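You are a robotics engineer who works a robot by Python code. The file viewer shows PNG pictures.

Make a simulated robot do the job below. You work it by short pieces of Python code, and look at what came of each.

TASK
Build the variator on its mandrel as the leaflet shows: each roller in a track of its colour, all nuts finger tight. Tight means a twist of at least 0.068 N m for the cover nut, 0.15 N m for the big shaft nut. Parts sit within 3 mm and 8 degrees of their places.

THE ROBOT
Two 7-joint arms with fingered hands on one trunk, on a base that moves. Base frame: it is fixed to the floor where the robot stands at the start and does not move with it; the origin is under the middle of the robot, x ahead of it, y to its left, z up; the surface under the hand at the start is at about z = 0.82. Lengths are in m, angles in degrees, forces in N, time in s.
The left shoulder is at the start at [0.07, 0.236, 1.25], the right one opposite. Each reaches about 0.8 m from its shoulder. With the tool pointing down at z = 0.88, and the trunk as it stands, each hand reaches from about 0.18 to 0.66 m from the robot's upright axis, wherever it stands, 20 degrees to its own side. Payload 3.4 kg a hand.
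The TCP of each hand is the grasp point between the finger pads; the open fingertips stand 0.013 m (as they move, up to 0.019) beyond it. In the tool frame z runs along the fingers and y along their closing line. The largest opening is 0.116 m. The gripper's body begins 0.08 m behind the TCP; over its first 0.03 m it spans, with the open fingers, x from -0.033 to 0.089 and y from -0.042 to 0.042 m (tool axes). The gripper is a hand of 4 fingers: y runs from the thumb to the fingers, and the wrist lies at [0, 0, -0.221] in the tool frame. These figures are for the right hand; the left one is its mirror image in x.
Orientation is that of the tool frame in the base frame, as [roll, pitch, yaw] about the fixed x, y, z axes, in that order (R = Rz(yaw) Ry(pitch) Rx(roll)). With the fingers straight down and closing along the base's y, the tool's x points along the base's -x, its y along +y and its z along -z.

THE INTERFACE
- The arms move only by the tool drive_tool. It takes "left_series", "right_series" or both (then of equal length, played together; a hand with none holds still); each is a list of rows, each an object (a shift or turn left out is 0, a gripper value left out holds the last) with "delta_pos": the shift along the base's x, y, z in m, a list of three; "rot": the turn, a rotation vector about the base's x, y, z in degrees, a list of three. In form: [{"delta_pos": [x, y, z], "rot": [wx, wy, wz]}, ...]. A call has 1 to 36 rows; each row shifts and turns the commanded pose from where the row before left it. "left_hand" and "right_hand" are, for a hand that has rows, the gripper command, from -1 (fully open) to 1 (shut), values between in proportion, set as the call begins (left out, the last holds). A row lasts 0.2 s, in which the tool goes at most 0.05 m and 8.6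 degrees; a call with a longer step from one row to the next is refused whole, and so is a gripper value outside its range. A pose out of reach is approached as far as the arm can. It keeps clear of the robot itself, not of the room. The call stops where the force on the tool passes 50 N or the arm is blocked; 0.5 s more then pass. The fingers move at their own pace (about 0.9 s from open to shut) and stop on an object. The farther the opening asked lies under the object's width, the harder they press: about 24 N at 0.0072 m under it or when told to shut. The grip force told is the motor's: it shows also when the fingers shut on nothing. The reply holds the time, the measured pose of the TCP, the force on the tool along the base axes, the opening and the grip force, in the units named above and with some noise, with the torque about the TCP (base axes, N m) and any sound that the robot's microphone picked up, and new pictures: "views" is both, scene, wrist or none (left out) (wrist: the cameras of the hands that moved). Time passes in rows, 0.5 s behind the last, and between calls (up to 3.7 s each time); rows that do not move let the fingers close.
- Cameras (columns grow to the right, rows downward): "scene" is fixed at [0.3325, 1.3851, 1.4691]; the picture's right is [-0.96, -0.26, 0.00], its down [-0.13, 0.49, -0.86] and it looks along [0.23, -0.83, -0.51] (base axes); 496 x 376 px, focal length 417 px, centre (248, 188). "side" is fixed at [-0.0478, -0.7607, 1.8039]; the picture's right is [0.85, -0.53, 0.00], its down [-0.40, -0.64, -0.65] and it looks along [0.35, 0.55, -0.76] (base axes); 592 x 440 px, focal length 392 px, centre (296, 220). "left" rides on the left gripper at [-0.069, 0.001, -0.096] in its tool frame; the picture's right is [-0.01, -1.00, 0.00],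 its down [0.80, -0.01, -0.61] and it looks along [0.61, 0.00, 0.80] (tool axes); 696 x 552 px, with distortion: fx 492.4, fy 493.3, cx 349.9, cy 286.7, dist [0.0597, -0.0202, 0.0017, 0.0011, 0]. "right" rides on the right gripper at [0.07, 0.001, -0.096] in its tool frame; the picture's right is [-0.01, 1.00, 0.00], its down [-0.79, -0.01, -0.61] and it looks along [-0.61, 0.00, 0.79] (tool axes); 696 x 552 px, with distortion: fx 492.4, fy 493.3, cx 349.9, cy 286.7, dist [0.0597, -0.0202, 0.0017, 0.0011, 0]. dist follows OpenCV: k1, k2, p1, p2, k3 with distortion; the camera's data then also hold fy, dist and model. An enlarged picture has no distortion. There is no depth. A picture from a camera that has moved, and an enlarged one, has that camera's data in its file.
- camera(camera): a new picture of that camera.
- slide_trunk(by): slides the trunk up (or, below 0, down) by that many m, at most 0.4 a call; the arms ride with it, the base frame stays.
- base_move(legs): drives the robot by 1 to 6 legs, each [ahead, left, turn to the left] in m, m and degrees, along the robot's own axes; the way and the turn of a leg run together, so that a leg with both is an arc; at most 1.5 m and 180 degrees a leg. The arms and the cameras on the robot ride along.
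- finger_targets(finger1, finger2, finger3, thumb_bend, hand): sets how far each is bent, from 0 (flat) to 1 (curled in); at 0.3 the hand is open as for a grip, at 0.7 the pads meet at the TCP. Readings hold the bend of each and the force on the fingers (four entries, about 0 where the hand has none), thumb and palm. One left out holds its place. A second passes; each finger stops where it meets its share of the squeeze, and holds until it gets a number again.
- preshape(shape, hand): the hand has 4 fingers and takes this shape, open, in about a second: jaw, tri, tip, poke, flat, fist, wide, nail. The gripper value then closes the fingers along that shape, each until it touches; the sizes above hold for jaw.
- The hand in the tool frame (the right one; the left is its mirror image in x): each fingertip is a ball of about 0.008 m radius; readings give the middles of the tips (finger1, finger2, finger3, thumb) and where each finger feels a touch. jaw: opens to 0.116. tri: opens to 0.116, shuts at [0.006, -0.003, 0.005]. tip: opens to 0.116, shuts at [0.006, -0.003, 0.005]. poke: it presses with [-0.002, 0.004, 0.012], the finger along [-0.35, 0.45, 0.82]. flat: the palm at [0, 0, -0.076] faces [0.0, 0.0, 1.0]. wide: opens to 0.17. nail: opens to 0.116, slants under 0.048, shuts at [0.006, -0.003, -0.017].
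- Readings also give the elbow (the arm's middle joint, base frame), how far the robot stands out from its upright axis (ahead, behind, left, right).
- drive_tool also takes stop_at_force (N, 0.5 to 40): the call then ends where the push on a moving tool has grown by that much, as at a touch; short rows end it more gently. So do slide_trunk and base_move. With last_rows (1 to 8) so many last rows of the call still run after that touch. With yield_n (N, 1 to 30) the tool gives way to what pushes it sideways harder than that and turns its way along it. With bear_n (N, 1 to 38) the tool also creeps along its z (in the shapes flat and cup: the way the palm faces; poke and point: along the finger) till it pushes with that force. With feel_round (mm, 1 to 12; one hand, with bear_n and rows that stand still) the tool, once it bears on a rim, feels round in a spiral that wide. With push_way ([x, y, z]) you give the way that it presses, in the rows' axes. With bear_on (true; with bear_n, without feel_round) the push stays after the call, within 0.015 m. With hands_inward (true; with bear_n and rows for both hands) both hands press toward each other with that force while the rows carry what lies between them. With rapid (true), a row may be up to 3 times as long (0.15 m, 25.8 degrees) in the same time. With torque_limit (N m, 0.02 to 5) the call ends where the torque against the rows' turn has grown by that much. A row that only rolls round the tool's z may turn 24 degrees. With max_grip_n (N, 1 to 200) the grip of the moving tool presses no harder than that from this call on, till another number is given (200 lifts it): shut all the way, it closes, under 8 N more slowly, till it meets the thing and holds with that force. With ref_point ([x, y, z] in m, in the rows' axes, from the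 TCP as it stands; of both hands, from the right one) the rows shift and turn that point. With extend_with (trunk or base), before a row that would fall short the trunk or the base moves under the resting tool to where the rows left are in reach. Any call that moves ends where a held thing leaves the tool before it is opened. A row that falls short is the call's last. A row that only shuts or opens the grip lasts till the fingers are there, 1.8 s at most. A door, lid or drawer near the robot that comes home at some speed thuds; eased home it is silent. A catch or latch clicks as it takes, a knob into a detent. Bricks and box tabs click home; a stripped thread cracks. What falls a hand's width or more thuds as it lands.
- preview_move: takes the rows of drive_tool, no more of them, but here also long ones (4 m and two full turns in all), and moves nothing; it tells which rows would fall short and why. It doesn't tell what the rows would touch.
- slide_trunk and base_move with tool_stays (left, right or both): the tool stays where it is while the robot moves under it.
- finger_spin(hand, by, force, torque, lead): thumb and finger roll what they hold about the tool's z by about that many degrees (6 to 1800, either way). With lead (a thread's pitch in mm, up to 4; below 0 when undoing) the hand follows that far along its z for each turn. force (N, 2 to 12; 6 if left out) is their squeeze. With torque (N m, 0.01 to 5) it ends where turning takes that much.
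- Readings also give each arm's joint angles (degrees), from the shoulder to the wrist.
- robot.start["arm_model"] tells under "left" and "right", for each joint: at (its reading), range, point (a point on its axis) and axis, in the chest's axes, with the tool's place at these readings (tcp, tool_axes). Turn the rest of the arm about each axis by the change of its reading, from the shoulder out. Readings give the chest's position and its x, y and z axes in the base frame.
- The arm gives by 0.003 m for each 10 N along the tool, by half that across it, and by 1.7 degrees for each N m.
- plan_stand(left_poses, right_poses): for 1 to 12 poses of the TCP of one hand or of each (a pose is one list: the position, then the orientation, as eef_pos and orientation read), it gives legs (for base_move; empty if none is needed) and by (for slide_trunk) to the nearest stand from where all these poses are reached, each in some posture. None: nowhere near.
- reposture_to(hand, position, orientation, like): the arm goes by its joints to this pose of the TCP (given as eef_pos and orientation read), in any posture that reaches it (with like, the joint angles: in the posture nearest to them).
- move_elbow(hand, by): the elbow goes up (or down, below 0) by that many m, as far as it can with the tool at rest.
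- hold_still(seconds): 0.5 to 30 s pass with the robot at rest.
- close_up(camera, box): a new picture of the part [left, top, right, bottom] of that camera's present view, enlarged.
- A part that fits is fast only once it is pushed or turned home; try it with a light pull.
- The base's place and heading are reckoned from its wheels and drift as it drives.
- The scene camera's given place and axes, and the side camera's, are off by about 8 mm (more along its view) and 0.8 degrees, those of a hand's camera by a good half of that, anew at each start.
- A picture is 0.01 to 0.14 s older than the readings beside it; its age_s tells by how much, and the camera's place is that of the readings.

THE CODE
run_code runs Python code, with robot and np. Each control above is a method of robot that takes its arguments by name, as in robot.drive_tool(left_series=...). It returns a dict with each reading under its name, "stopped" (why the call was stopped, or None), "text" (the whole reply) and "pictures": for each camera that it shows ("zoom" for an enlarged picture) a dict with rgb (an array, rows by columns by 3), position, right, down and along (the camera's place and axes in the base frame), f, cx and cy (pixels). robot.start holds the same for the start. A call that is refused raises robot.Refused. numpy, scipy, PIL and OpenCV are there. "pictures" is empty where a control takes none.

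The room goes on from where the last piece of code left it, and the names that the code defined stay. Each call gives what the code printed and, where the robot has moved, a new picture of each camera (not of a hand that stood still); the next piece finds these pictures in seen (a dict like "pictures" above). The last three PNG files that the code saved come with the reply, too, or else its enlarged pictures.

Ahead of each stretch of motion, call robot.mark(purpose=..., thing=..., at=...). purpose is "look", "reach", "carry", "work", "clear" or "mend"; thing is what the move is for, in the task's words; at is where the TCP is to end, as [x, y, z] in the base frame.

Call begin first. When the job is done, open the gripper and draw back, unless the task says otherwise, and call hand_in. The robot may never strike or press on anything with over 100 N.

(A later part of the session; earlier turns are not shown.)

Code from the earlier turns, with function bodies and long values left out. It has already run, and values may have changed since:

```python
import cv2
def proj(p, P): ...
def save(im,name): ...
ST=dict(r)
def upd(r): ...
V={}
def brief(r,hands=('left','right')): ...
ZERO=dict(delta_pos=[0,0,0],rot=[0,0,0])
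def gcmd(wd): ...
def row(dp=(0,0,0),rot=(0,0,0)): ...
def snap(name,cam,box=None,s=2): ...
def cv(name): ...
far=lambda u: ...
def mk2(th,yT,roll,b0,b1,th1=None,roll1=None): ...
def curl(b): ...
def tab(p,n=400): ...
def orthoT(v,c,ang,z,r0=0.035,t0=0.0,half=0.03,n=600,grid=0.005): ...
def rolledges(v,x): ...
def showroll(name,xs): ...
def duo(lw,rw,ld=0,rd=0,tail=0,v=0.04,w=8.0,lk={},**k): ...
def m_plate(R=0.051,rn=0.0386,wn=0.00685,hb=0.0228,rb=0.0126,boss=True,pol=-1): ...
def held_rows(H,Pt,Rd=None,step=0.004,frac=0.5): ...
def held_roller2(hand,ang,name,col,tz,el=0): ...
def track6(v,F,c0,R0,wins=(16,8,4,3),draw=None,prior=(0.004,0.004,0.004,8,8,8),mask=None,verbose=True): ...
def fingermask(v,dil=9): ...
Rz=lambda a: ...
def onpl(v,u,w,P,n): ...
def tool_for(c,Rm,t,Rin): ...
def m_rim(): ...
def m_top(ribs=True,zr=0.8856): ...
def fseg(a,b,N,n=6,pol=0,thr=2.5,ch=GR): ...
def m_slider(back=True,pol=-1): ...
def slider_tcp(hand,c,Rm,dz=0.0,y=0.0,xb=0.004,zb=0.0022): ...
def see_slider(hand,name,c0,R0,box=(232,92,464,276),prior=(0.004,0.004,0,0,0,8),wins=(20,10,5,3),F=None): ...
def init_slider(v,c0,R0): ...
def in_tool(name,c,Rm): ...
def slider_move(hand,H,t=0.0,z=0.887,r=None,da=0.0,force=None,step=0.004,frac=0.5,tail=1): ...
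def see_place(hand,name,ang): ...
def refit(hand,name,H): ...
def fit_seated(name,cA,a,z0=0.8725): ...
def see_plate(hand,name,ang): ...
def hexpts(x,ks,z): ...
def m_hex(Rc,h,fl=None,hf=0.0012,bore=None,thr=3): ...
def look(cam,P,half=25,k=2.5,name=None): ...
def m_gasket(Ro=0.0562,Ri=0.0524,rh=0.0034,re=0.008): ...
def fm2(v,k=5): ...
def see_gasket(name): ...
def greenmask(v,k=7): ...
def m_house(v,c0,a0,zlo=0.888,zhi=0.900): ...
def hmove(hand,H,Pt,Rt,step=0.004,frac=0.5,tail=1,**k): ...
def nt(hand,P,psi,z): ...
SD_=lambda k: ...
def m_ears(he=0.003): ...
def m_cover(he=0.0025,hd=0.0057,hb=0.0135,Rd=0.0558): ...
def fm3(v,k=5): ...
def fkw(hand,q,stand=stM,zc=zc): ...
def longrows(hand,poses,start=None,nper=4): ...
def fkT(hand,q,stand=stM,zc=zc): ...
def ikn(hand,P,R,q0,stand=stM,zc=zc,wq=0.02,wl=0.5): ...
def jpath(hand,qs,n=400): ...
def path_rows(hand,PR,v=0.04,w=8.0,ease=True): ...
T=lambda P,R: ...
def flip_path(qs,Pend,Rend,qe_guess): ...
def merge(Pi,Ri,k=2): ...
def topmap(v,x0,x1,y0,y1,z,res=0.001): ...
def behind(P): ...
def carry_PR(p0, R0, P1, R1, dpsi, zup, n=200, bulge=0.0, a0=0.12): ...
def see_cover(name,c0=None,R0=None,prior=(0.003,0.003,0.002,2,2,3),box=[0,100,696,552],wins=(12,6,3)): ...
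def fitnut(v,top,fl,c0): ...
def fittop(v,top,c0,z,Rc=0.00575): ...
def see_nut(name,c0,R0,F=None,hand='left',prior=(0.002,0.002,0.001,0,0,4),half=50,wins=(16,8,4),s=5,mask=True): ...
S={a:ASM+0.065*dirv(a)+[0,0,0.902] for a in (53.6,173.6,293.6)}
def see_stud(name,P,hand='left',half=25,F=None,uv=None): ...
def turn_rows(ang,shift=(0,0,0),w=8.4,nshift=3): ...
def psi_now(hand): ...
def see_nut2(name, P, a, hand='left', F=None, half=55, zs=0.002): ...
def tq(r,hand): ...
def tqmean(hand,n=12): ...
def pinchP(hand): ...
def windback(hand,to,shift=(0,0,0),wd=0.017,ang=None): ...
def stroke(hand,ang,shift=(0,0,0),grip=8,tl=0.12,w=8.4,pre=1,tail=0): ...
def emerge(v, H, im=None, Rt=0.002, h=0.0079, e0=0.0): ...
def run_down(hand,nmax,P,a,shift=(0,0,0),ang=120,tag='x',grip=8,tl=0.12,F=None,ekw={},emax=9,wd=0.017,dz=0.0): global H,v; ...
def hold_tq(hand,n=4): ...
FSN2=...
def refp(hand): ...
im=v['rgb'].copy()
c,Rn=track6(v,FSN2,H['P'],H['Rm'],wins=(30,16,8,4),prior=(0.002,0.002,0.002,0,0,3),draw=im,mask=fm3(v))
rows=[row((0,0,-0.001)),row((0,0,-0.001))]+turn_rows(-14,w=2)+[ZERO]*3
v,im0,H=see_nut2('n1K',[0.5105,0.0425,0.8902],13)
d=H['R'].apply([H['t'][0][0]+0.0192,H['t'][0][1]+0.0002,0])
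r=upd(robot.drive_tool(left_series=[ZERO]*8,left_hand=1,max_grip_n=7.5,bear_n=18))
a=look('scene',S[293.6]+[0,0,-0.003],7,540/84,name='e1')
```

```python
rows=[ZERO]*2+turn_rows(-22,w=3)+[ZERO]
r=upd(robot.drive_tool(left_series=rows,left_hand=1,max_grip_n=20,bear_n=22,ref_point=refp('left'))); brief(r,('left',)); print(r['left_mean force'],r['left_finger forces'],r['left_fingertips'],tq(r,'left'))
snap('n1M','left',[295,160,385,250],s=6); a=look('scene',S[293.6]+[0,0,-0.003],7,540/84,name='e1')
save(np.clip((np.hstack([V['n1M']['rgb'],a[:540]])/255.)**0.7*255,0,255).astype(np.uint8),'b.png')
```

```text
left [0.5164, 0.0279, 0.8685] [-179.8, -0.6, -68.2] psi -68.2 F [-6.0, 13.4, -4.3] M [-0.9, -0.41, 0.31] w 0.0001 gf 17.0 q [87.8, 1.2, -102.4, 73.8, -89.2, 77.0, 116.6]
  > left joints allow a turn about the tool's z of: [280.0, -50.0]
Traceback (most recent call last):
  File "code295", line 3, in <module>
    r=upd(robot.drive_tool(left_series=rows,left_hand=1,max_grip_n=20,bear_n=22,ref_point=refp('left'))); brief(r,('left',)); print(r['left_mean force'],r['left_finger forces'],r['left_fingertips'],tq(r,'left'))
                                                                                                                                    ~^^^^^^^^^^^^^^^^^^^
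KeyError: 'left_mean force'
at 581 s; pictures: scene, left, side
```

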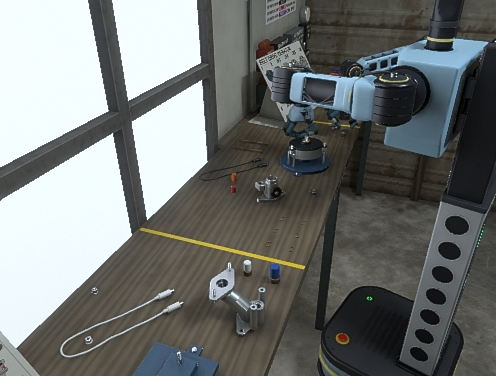

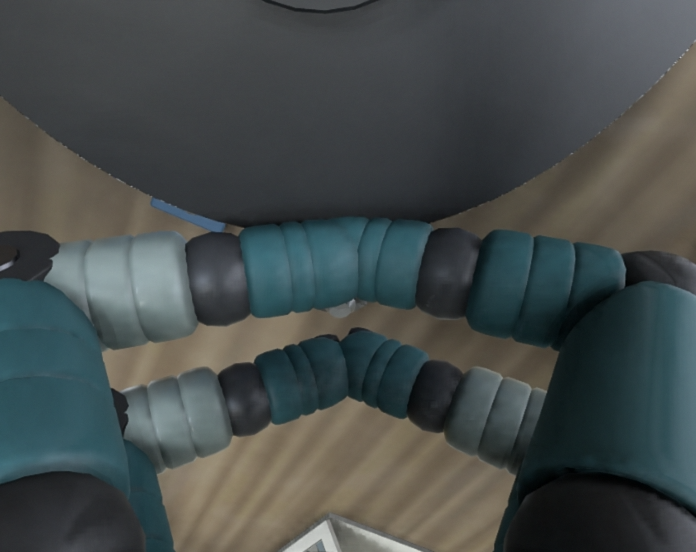

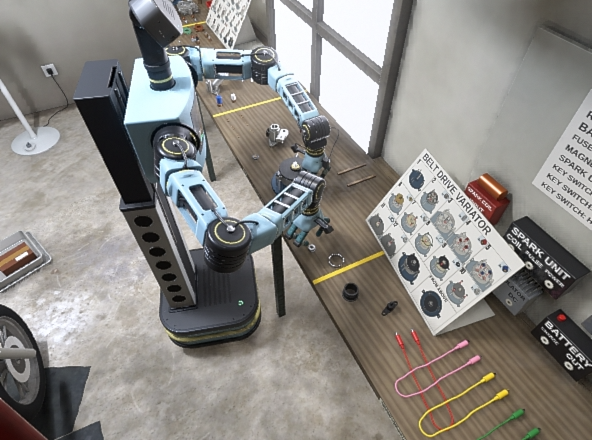

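```python
print(r['text'][:1100])
a=look('scene',S[293.6]+[0,0,0.005],22,3.4,name='e1'); b=look('side',S[293.6]+[0,0,0.005],22,3.4,name='e2'); save(np.clip((np.hstack([a,b])/255.)**0.8*255,0,255).astype(np.uint8),'a.png')
snap('n1M','left',[230,180,460,410],s=4); save(V['n1M']['rgb'],'b.png')
```

```text
t: 581.4
left_eef_pos: [0.5164, 0.0279, 0.8685]
left_orientation: [-179.8, -0.6, -68.2]
left_contact_force: [-6.0, 13.4, -4.3]
left_moment: [-0.9, -0.41, 0.31]
left_width: 0.0001
left_gripper_force: 17.0
left_shape: nail
left_bend: [0.82, 0.78, 0.76, 0.57]
left_finger forces: [0.1, 0.0, 0.1, 0.0, 0.2, 0.0]
left_fingertips: [[-0.0182, 0.0018, -0.0272], [0.0184, 0.0042, -0.0182], [0.0189, -0.0059, -0.0173], [-0.0183, -0.0009, -0.0242]]
left_joint angles: [87.8, 1.2, -102.4, 73.8, -89.2, 77.0, 116.6]
left_elbow: [0.5089, 0.3281, 1.1533]
right_eef_pos: [0.3702, -0.1558, 0.8575]
right_orientation: [-179.7, -0.3, -78.5]
right_contact_force: [0.1, -0.2, 0.5]
right_moment: [0.02, -0.01, 0.02]
right_width: 0.0341
right_gripper_force: 0.0
right_shape: nail
right_bend: [0.62, 0.62, 0.62, 0.48]
right_finger forces: [0.0, 0.0, 0.0, 0.0, 0.0, 0.0]
right_fingertips: [[0.019, 0.0248, -0.0168], [-0.0191, 0.0245, -0.0163], [-0.0195, -0.0236, -0.0179], [0.0195, -0.0253, -0.0168]]
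right_joint angles: [75.0, 72.6, -91.1, 119.9, -102.2, 78.7, 15.1]
right_elbow: [0.0887, -0.259, 1.1436]
left joints allow a
at 583 s; pictures: a.png, b.png
```

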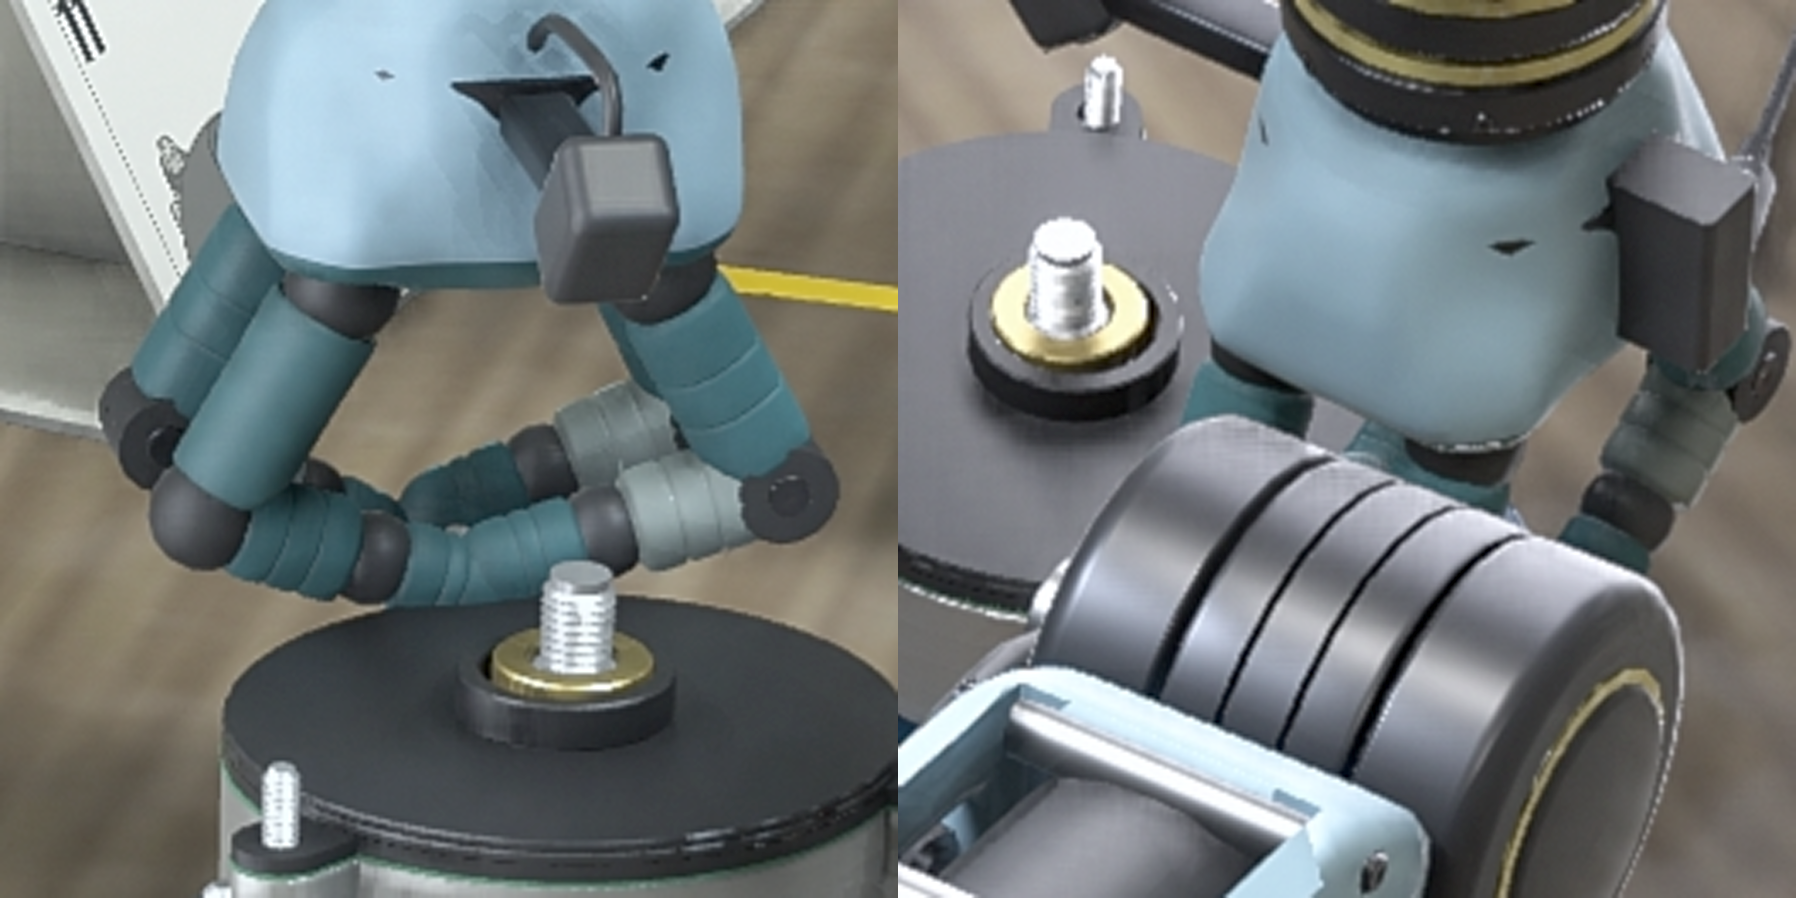

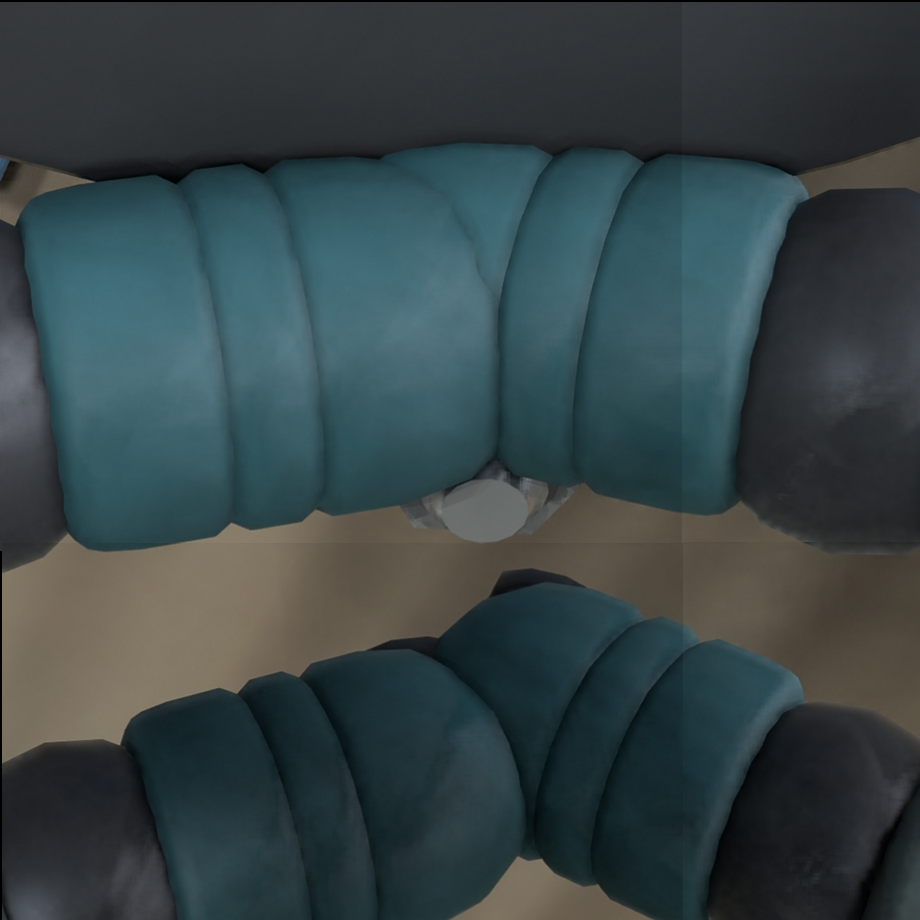

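```python
robot.mark(purpose='mend',thing='small flange nut 1',at=[0.517,0.026,0.895])
r=upd(robot.hold_still(seconds=0.5)); brief(r,('left',)); print(r['left_mean force'],r['left_finger forces'],r['left_fingertips'])
r=upd(robot.drive_tool(left_series=[row((0,0,0.005))]*6+[ZERO],max_grip_n=3)); brief(r,('left',)); print(r['left_finger forces'],r['left_fingertips'])
a=look('scene',S[293.6]+[0,0,0.005],22,3.4,name='e1'); save(a,'a.png')
```

```text
left [0.5141, 0.0258, 0.8675] [-179.8, -0.7, -67.8] psi -67.8 F [-8.4, 8.8, -2.2] M [-0.8, -0.44, 0.58] w 0.0001 gf 19.8 q [87.7, 1.1, -102.4, 73.8, -89.2, 76.9, 117.1]
  > left_touch: [[-0.0149, -0.002, -0.0197], -, -, [-0.0151, -0.0026, -0.0192]]
[-8.83, 12.57, 0.62] [17.6, 0.0, 0.0, 0.1, 2.2, 0.0] [[-0.0192, 0.0025, -0.0272], [0.0188, 0.0008, -0.0218], [0.0198, -0.0101, -0.0125], [-0.019, -0.0021, -0.0242]]
left [0.5167, 0.0245, 0.8987] [-179.8, 0.2, -68.3] psi -68.3 F [-0.3, 0.0, 0.7] M [0.01, 0.04, 0.02] w 0.0001 gf 2.8 q [90.6, 1.0, -100.1, 73.8, -86.8, 80.7, 116.1]
  > left joints allow a turn about the tool's z of: [280.0, -60.0]
[0.1, 0.0, 0.0, 0.1, 0.1, 0.0] [[-0.0198, 0.007, -0.0181], [0.0199, 0.0042, -0.0181], [0.0195, -0.0043, -0.0163], [-0.0187, -0.0055, -0.0186]]
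at 586 s; pictures: scene, left, side, a.png
```

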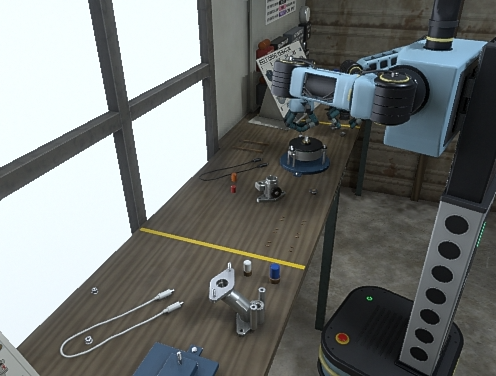

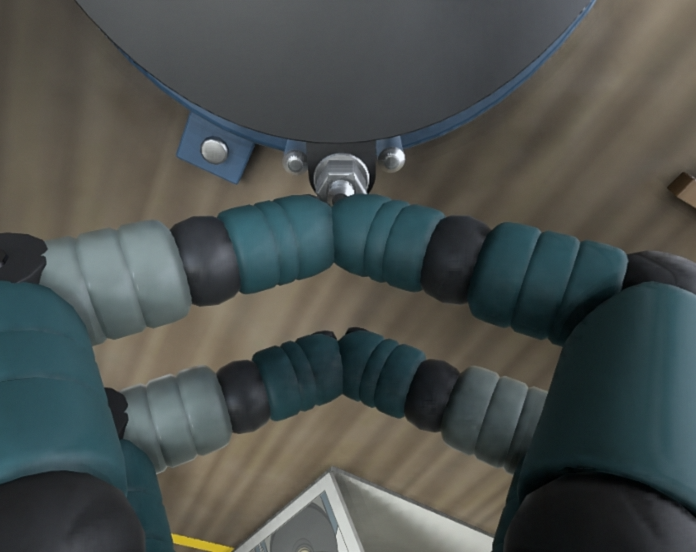

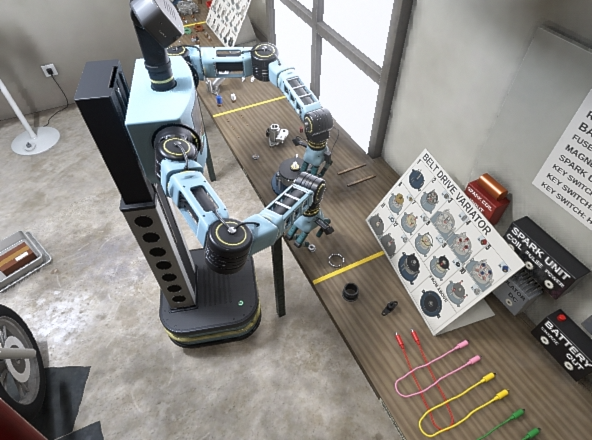

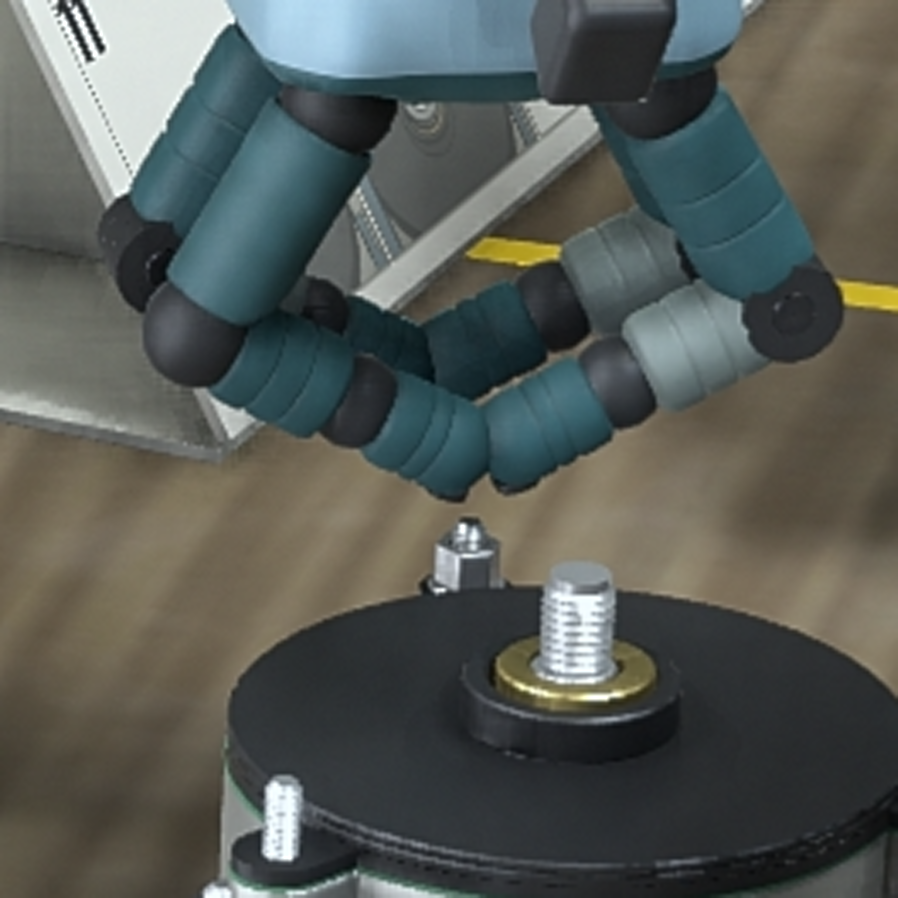

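```python
r=upd(robot.drive_tool(left_series=[ZERO],left_hand=gcmd(0.017),max_grip_n=8)); brief(r,('left',))
v,im,H=see_nut2('n1N',[0.5105,0.0420,0.8902],20); print(emerge(v,H,im))
v0=cv('n1K'); save(np.hstack([v0['rgb'],im]),'a.png')
for n,a0 in (('n1t',13.4),('n1v',41.8),('n1A',14.2),('n1G',13.5),('n1K',13.2),('n1N',H['a'])):
    w=cv(n); 
    cc=dict(n1t=[0.5095,0.0418,0.8903],n1v=[0.5119,0.0428,0.8904],n1A=[0.5105,0.0426,0.8913],n1G=[0.5101,0.0424,0.8903],n1K=[0.5104,0.0422,0.8906],n1N=H['P'])[n]
    print(n,a0,'%.2f'%(1000*emerge(w,dict(P=np.array(cc)))))
```

```text
left [0.5168, 0.0247, 0.8987] [-179.8, 0.2, -68.3] psi -68.3 F [-0.5, -0.1, 0.4] M [-0.01, 0.0, 0.0] w 0.017 gf 0.1 q [90.6, 1.0, -100.1, 73.8, -86.8, 80.7, 116.1]
  > left joints allow a turn about the tool's z of: [280.0, -60.0]
track6 [0.5112 0.0415 0.8909] ang 21.9 lean(x,y) 0.0 0.0 inl 75/80 med 0.31
in tool [-18.3  -0.3   8.7]
0.00394999999999999
n1t 13.4 3.85
n1v 41.8 3.80
n1A 14.2 3.75
n1G 13.5 3.95
n1K 13.2 3.95
n1N 21.879916566976515 3.95
at 587 s; pictures: scene, left, side, a.png
```

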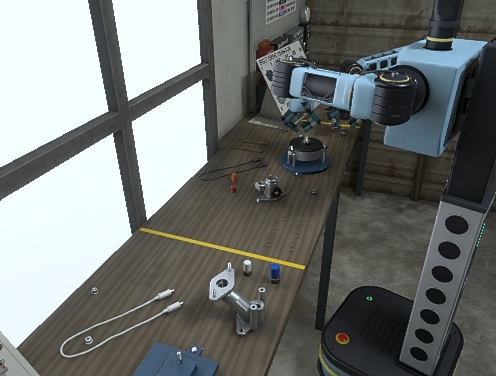

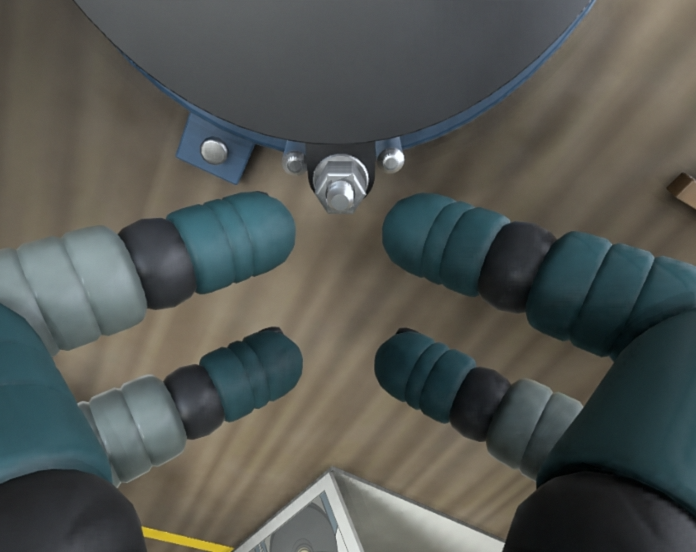

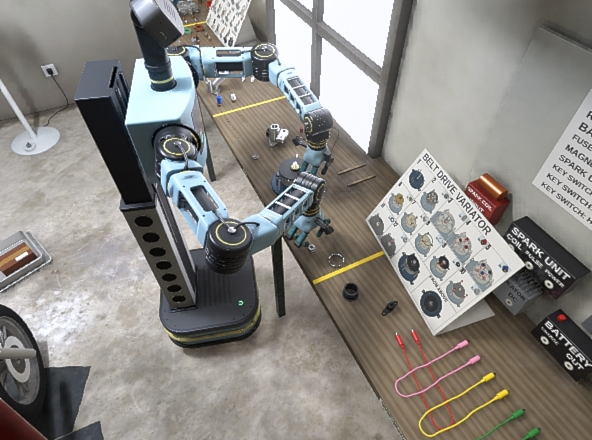

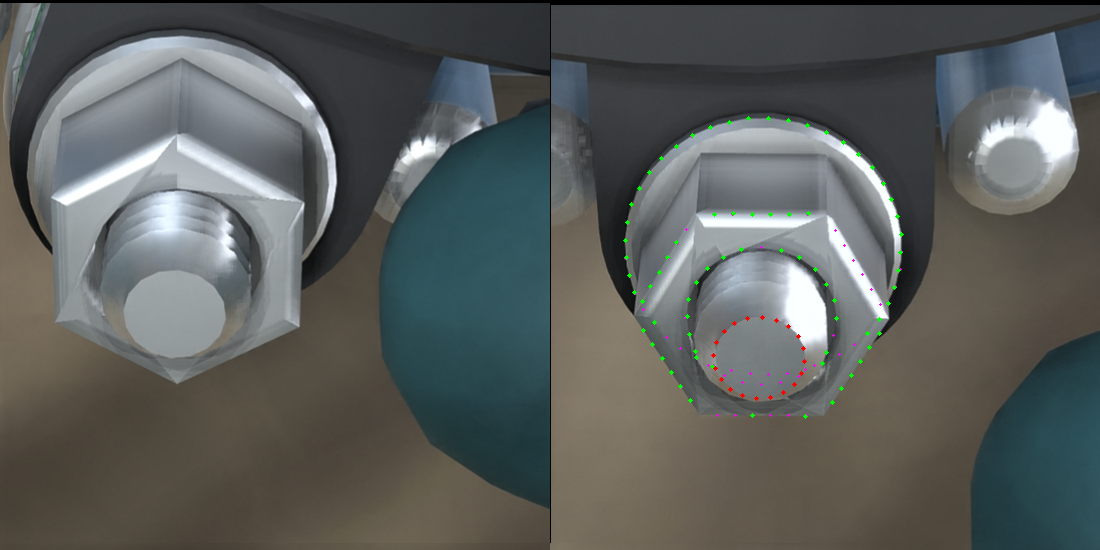

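```python
robot.mark(purpose='work',thing='small flange nut 1',at=[0.525,0.029,0.883])
d=H['R'].apply([H['t'][0][0]+0.0192,H['t'][0][1]+0.0002,0]); dz=0.8833-ST['left_eef_pos'][2]; da=320-psi_now('left')
rows=turn_rows(da,(d[0],d[1],dz*0.6),nshift=4)+[row((0,0,dz*0.25)),row((0,0,dz*0.15)),ZERO]
r=upd(robot.drive_tool(left_series=rows,ref_point=refp('left'))); brief(r,('left',))
v,im,H=see_nut2('n1O',H['P'],H['a'])
d=H['R'].apply([H['t'][0][0]+0.0192,H['t'][0][1]+0.0002,0]); d[2]=-0.0068-H['t'][0][2]; print(d)
if np.linalg.norm(d)>0.0007: r=upd(robot.drive_tool(left_series=[row(d)])); brief(r,('left',))
r=upd(robot.drive_tool(left_series=[ZERO,row((0,0,-0.001)),ZERO,ZERO],left_hand=1,max_grip_n=12)); brief(r,('left',)); print(r['t'],r['left_mean force'],r['left_finger forces'],r['left_fingertips'])
snap('n1P','left',[295,160,385,250],s=6); save(np.clip((V['n1P']['rgb']/255.)**0.7*255,0,255).astype(np.uint8),'b.png')
```

```text
left [0.5249, 0.0278, 0.8846] [-179.8, 0.4, -40.2] psi -40.2 F [-0.1, -0.2, 0.5] M [-0.01, 0.02, 0.0] w 0.0171 gf 0.1 q [89.4, 1.4, -101.3, 72.6, -87.2, 79.2, 142.8]
  > left joints allow a turn about the tool's z of: [310.0, -30.0]
track6 [0.5114 0.0413 0.8911] ang 21.7 lean(x,y) 0.0 0.0 inl 75/80 med 0.27
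in tool [-19.4  -1.4  -5.9]
[ 0.0006  0.001  -0.0009]
left [0.5243, 0.0282, 0.8847] [-179.7, 0.4, -40.2] psi -40.2 F [0.2, -0.2, 0.3] M [0.01, 0.01, 0.02] w 0.0171 gf 0.1 q [89.3, 1.5, -101.4, 72.7, -87.2, 79.2, 142.8]
  > left joints allow a turn about the tool's z of: [310.0, -30.0]
left [0.5239, 0.0269, 0.8855] [-179.8, 0.6, -40.1] psi -40.1 F [0.5, -3.5, 11.1] M [0.18, 0.16, 0.01] w 0.0 gf 5.1 q [89.3, 1.3, -101.2, 72.1, -86.9, 79.5, 142.4]
  > left joints allow a turn about the tool's z of: [310.0, -30.0]
590.7 [0.59, -1.71, 8.83] [0.0, 0.1, 0.0, 0.0, 0.1, 0.1] [[-0.019, 0.0078, -0.0194], [0.02, 0.0066, -0.0169], [0.0187, -0.0077, -0.0154], [-0.019, -0.0067, -0.0184]]
at 591 s; pictures: scene, left, side, b.png
```

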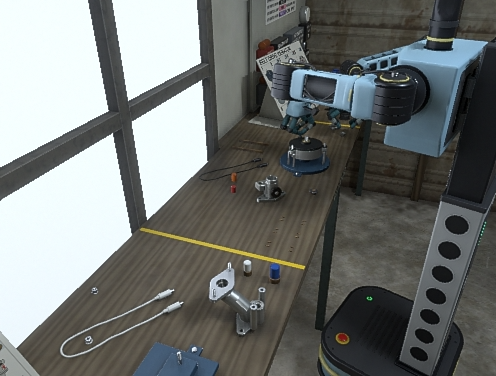

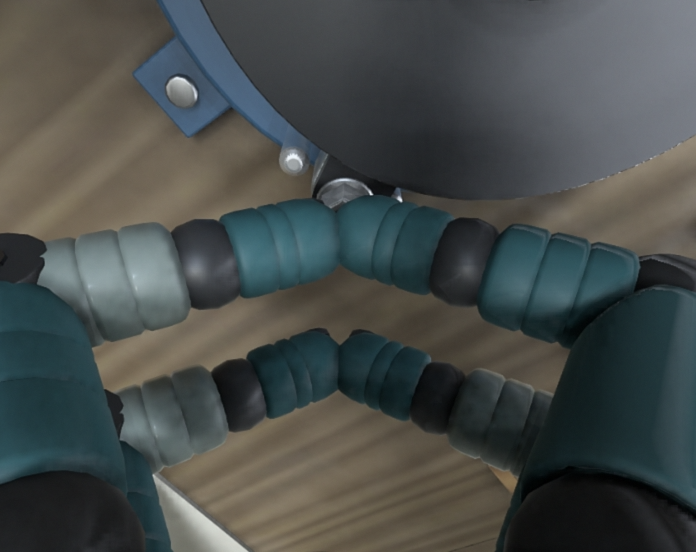

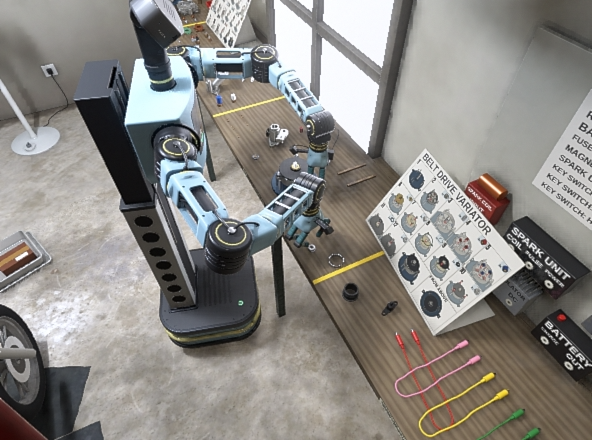

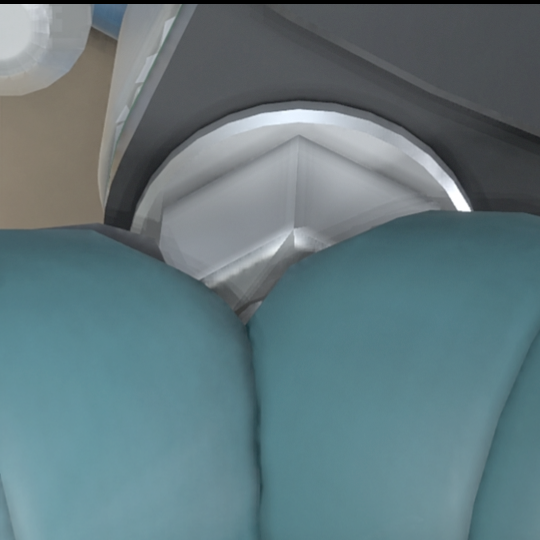

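```python
ims=[]
for i in range(6):
    q=upd(robot.hold_still(seconds=0.5))
    print(q['t'],q['left_eef_pos'],q['left_contact_force'],q['left_mean force'],q['left_moment'],q['left_gripper_force'],q['left_finger forces'],[t[1:] for t in q['left_fingertips']],q.get('left_touch'))
    z=robot.close_up(camera='left',box=[280,160,400,280])['pictures']['zoom']['rgb']; ims.append(cv2.resize(z,(500,int(500*z.shape[0]/z.shape[1]))))
save(np.vstack([np.hstack(ims[:3]),np.hstack(ims[3:])]),'a.png')
```

```text
595.8 [0.5236, 0.0271, 0.8859] [-1.7, -2.8, 11.9] [-0.86, -3.23, 9.93] [0.17, 0.18, 0.07] 4.9 [0.1, 0.0, 0.0, 0.0, 0.6, 0.0] [[0.0078, -0.0194], [0.0066, -0.0169], [-0.0069, -0.0174], [-0.0054, -0.0179]] [None, None, None, [-0.0169, -0.0029, -0.0131]]
596.6 [0.524, 0.0272, 0.8854] [-0.7, -3.3, 11.5] [-0.72, -2.37, 9.57] [0.15, 0.2, 0.09] 5.6 [0.0, 0.0, 0.1, 0.0, 0.9, 0.0] [[0.0072, -0.0194], [0.0066, -0.0169], [-0.0069, -0.0174], [-0.0071, -0.0188]] [None, None, None, [-0.0181, -0.0024, -0.0142]]
597.5 [0.5243, 0.0269, 0.8857] [1.3, -4.5, 13.4] [-0.28, -2.71, 10.05] [0.15, 0.24, 0.07] 6.1 [0.0, 0.0, 0.0, 0.0, 2.4, 0.1] [[0.0072, -0.0194], [0.0059, -0.0163], [-0.0069, -0.0174], [-0.0071, -0.0188]] [None, None, None, [-0.0179, -0.0045, -0.0106]]
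598.3 [0.524, 0.0272, 0.8857] [-1.3, -2.2, 4.7] [-1.47, -2.4, 9.82] [0.25, -0.11, -0.03] 5.0 [0.0, 0.1, 0.1, 0.0, 0.8, 0.1] [[0.0089, -0.0196], [0.0075, -0.0173], [-0.0069, -0.0174], [-0.0064, -0.0181]] [None, None, None, [-0.0176, -0.0024, -0.0142]]
599.1 [0.524, 0.0272, 0.8857] [-1.1, -2.3, 10.0] [-1.27, -2.78, 10.49] [0.13, 0.18, 0.09] 4.7 [0.0, 0.0, 0.0, 0.0, 0.5, 0.0] [[0.0089, -0.0196], [0.006, -0.0175], [-0.0069, -0.0174], [-0.0064, -0.0181]] [None, None, None, [-0.0176, -0.0029, -0.0148]]
600.0 [0.5241, 0.0271, 0.8859] [-1.9, -2.9, 10.6] [-0.7, -3.02, 10.69] [0.18, 0.15, 0.04] 5.2 [0.0, 0.0, 0.0, 0.0, 0.3, 0.0] [[0.0089, -0.0196], [0.0071, -0.0165], [-0.0069, -0.0174], [-0.0072, -0.0175]] [None, None, None, [-0.0185, -0.0034, -0.0132]]
at 600 s; pictures: scene, side, a.png
```

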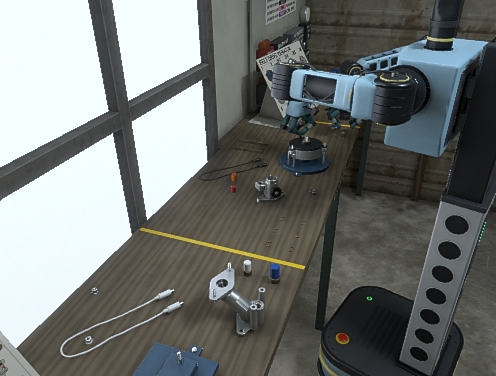

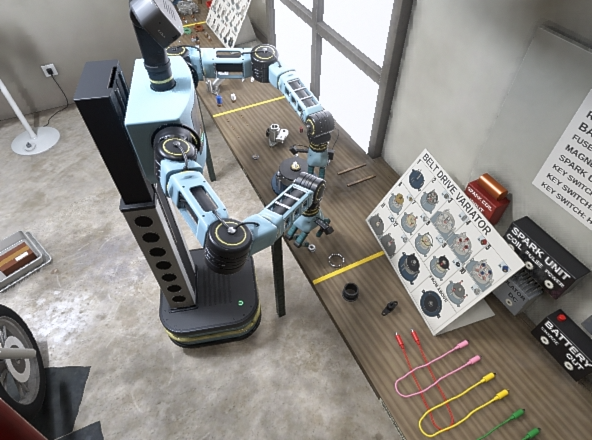

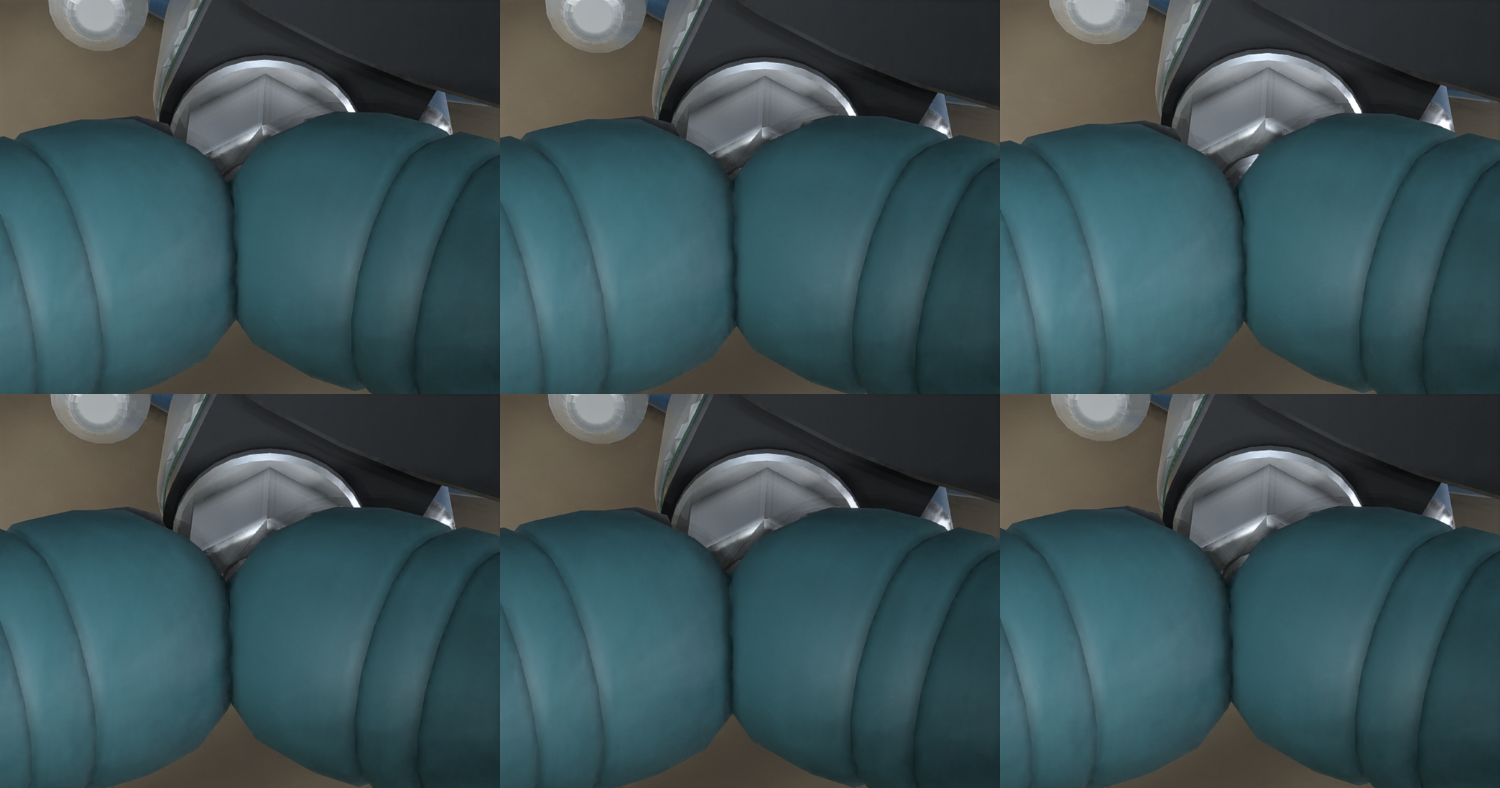

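```python
print({k:(v if not isinstance(v,(list,dict)) or len(str(v))<80 else '...') for k,v in ST.items() if k!='text'})
print(ST['text'][-700:])
```

```text
{'stopped': None, 't': 600.0, 'left_eef_pos': [0.5241, 0.0271, 0.8859], 'left_orientation': [179.9, 0.6, -40.1], 'left_contact_force': [-1.9, -2.9, 10.6], 'left_moment': [0.18, 0.15, 0.04], 'left_width': 0.0, 'left_gripper_force': 5.2, 'left_shape': 'nail', 'left_bend': [0.75, 0.76, 0.75, 0.54], 'left_finger forces': [0.0, 0.0, 0.0, 0.0, 0.3, 0.0], 'left_fingertips': '...', 'left_joint angles': [89.4, 1.5, -101.1, 72.4, -86.8, 79.4, 142.4], 'left_elbow': [0.5083, 0.3262, 1.1638], 'right_eef_pos': [0.3708, -0.1574, 0.8561], 'right_orientation': [-179.8, -0.4, -78.6], 'right_contact_force': [0.0, -0.7, -0.1], 'right_moment': [0.0, 0.0, -0.02], 'right_width': 0.0341, 'right_gripper_force': 0.0, 'right_shape': 'nail', 'right_bend': [0.62, 0.62, 0.62, 0.48], 'right_finger forces': [0.0, 0.0, 0.0, 0.0, 0.0, 0.0], 'right_fingertips': '...', 'right_joint angles': [74.9, 72.6, -91.2, 120.0, -102.4, 78.7, 15.3], 'right_elbow': [0.089, -0.2603, 1.1456], 'trunk travel left (down, up)': [-0.679, 0.261], 'robot x, y, heading': [0.108, 0.2599, -21.8], 'stands out': [0.518, 0.263, 0.291, 0.556], 'chest position': [0.1116, 0.2559, 1.1725], 'chest axes': [[0.9273, -0.3742, -0.0018], [0.3742, 0.9273, 0.0019], [0.0009, -0.0024, 1.0]], 'pictures': {}, "left joints allow a turn about the tool's z of": [310.0, -30.0], "right joints allow a turn about the tool's z of": [150.0, -180.0], 'left_mean force': [-0.7, -3.02, 10.69], 'right_mean force': [-0.04, 0.29, 0.26], 'right_touch': [None, [-0.0219, 0.0227, -0.0081], None, [0.0134, -0.0234, -0.0082]], 'stopped in row 7 (right hand)': "the force on the tool changed by as much as was asked;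 the commanded pose now lies on the row's line, as far along as the tool got", 'stopped in row 5 (right hand)': "the force on the tool changed by as much as was asked; the commanded pose now lies on the row's line, as far along as the tool got", 'left_touch': [None, None, None, [-0.0185, -0.0034, -0.0132]], 'left hand out of reach, approached as far as the arm can': 'row 10 (row 10: joint 3, 4 at its end (1 is at the shoulder); short by 0.01 m and 2.0 degrees)', 'stopped in row 6 (left hand)': "the force on the tool changed by as much as was asked; the commanded pose now lies on the row's line, as far along as the tool got", 'stopped in row 2 (left hand)': 'the held thing left the tool; the commanded pose is now the measured one', 'stopped in row 3 (right hand)': 'the held thing left the tool; the commanded pose is now the measured one', 'stopped in row 2 (right hand)': 'the held thing left the tool; the commanded pose is now the measured one', 'stopped in row 6 (right hand)': "the force on the tool changed by as much as was asked; the commanded pose now lies on the row's line, as far along as the tool got", 'stopped in row 13 (left hand)': "the force on the tool changed by as much as was asked; the commanded pose now lies on the row's line, as far along as the tool got", 'stopped in row 4 (left hand)': 'the held thing left the tool; the commanded pose is now the measured one', 'stopped in row 4 (right hand)': "the force on the tool changed by as much as was asked; the commanded pose now lies on the row's line, as far along as the tool got", 'stopped in row 5 (left hand)': "the force on the tool changed by as much as was asked; the commanded pose now lies on the row's line, as far along as the tool got", 'stopped in row 3 (left hand)': "the force on the tool changed by as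 much as was asked; the commanded pose now lies on the row's line, as far along as the tool got", 'stopped in row 9 (left hand)': "the force on the tool changed by as much as was asked; the commanded pose now lies on the row's line, as far along as the tool got", 'stopped in row 11 (left hand)': "the force on the tool changed by as much as was asked; the commanded pose now lies on the row's line, as far along as the tool got", 'fingers rolled': 8.0, 'strokes': 1}
-0.04, 0.29, 0.26]
right_moment: [0.0, 0.0, -0.02]
right_width: 0.0341
right_gripper_force: 0.0
right_shape: nail
right_bend: [0.62, 0.62, 0.62, 0.48]
right_finger forces: [0.0, 0.0, 0.0, 0.0, 0.0, 0.0]
right_fingertips: [[0.019, 0.0248, -0.0168], [-0.0191, 0.0245, -0.0163], [-0.0195, -0.0236, -0.0179], [0.0195, -0.0253, -0.0168]]
right_joint angles: [74.9, 72.6, -91.2, 120.0, -102.4, 78.7, 15.3]
right_elbow: [0.089, -0.2603, 1.1456]
trunk travel left (down, up): [-0.679, 0.261]
robot x, y, heading: [0.108, 0.2599, -21.8]
stands out: [0.518, 0.263, 0.291, 0.556]
chest position: [0.1116, 0.2559, 1.1725]
chest axes: [[0.9273, -0.3742, -0.0018], [0.3742, 0.9273, 0.0019], [0.0009, -0.0024, 1.0]]
at 600 s; pictures: none, as the robot has not moved
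```

```python
ims=[]
for cam,a in (('scene',173.6),('scene',53.6),('side',173.6),('side',53.6)):
    P=S[a]-[0,0,0.006]; b=robot.camera(camera=cam)['pictures'][cam]; u=proj(b,P[None])[0]+((7.3,1.6)/np.array(6.) if cam=='scene' else 0)
    box=[int(u[0])-5,int(u[1])-5,int(u[0])+5,int(u[1])+5]
    acc=[]
    for k in range(3): snap('e1',cam,box,s=6); acc.append(V['e1']['rgb'].astype(float))
    im=np.mean(acc,0); w=V['e1']; q=proj(w,np.array([P,P+[0,0,0.001],P+[0.001,0,0],P+[0,0.001,0]]))*8; print(cam,a,im.shape,(q[1:]-q[0]).round(2).tolist())
    ims.append(cv2.resize(np.clip((im/255)**0.6*255,0,255).astype(np.uint8),None,fx=8,fy=8,interpolation=cv2.INTER_CUBIC))
save(np.hstack(ims),'a.png')
w=cv('s1a'); save(cv2.resize(np.clip((w['rgb'][260:470,280:450]/255.)**0.8*255,0,255).astype(np.uint8),None,fx=5,fy=5,interpolation=cv2.INTER_CUBIC),'b.png')
q=proj(w,np.array([S[293.6],S[293.6]-[0,0,0.001],S[293.6]-[0,0,0.012],S[293.6]-[0,0,0.013]])); print((q-[280,260])*5)
```

```text
scene 173.6 (60, 60, 3) [[1.35, -13.34], [-14.66, -1.59], [-1.61, 5.87]]
scene 53.6 (60, 60, 3) [[0.77, -13.44], [-14.55, -1.63], [-2.61, 5.99]]
side 173.6 (60, 60, 3) [[-0.54, -10.47], [12.22, -5.15], [-7.15, -8.17]]
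side 53.6 (60, 60, 3) [[-0.03, -10.49], [11.46, -4.71], [-7.2, -7.47]]
[[392.3102 771.8492]
 [393.9854 739.6774]
 [411.1095 410.8132]
 [412.5567 383.0183]]
at 604 s; pictures: a.png, b.png
```

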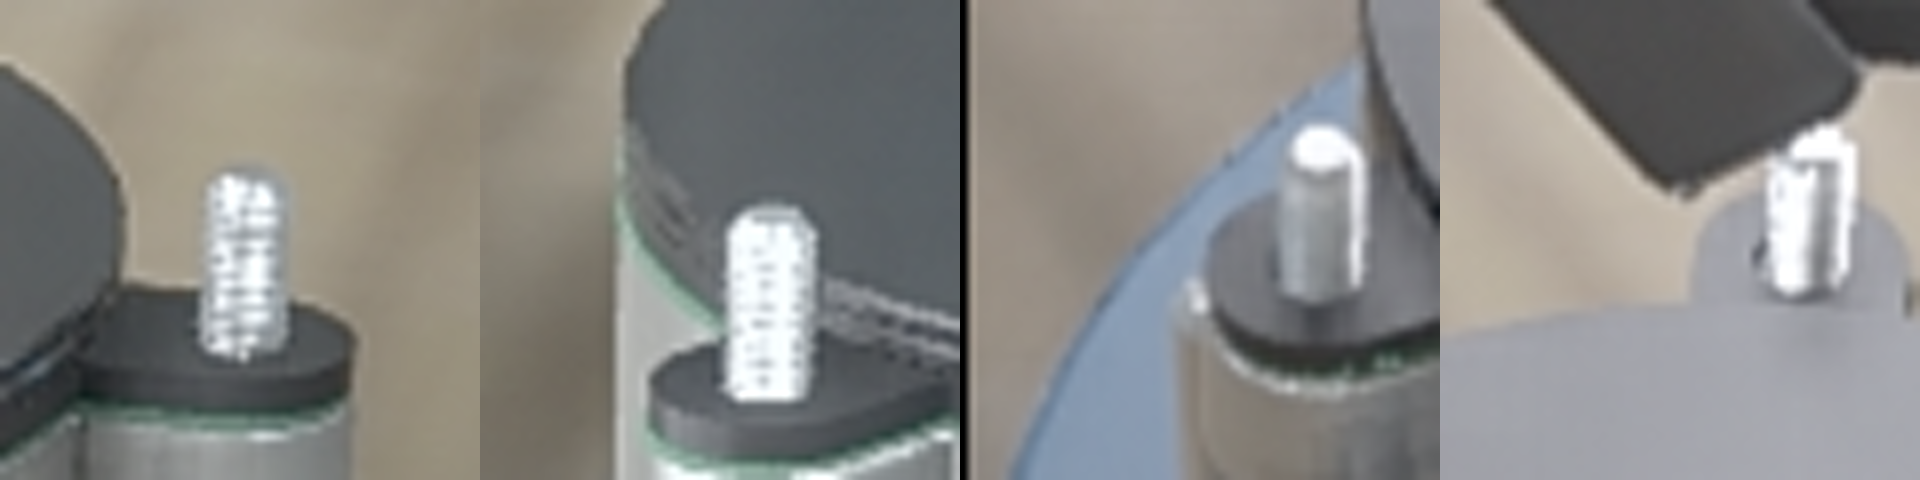

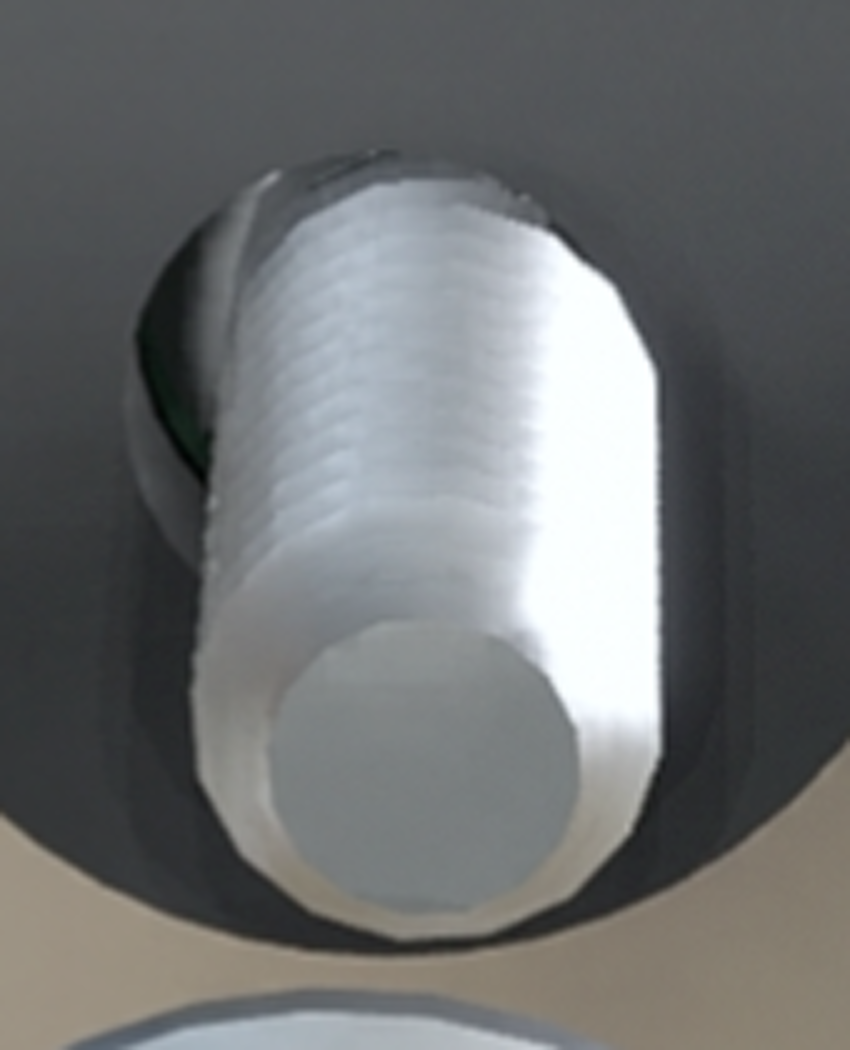

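```python
def centre(hand,H,zt,xt=-0.0192,yt=-0.0002):
    t=H['t'][0]; d=H['R'].apply([t[0]-xt,t[1]-yt,0]); d[2]=zt-t[2]; return d
robot.mark(purpose='work',thing='small flange nut 1',at=[0.513,0.028,0.884])
r=windback('left',None,ang=341.7-psi_now('left'),shift=(0,0.001,0.0012)); brief(r,('left',))
v,im,H=see_nut2('n1Q',[0.5105,0.0420,0.8903],21.7); print(emerge(v,H,im)); save(im,'a.png'); print(centre('left',H,-0.0068))
```

```text
left [0.5284, 0.0372, 0.8845] [180.0, 0.1, -18.4] psi -18.4 F [1.2, 1.0, 4.4] M [0.08, 0.09, -0.06] w 0.017 gf 0.2 q [89.7, 3.6, -101.6, 74.8, -87.2, 78.7, 164.6]
  > left joints allow a turn about the tool's z of: [330.0, -10.0]
track6 [0.5104 0.0414 0.8905] ang 18.9 lean(x,y) 0.0 0.0 inl 69/77 med 0.58
in tool [-19.5   2.2  -5.2]
0.00399999999999999
[-0.001  -0.0022 -0.0016]
at 608 s; pictures: scene, left, side, a.png
```

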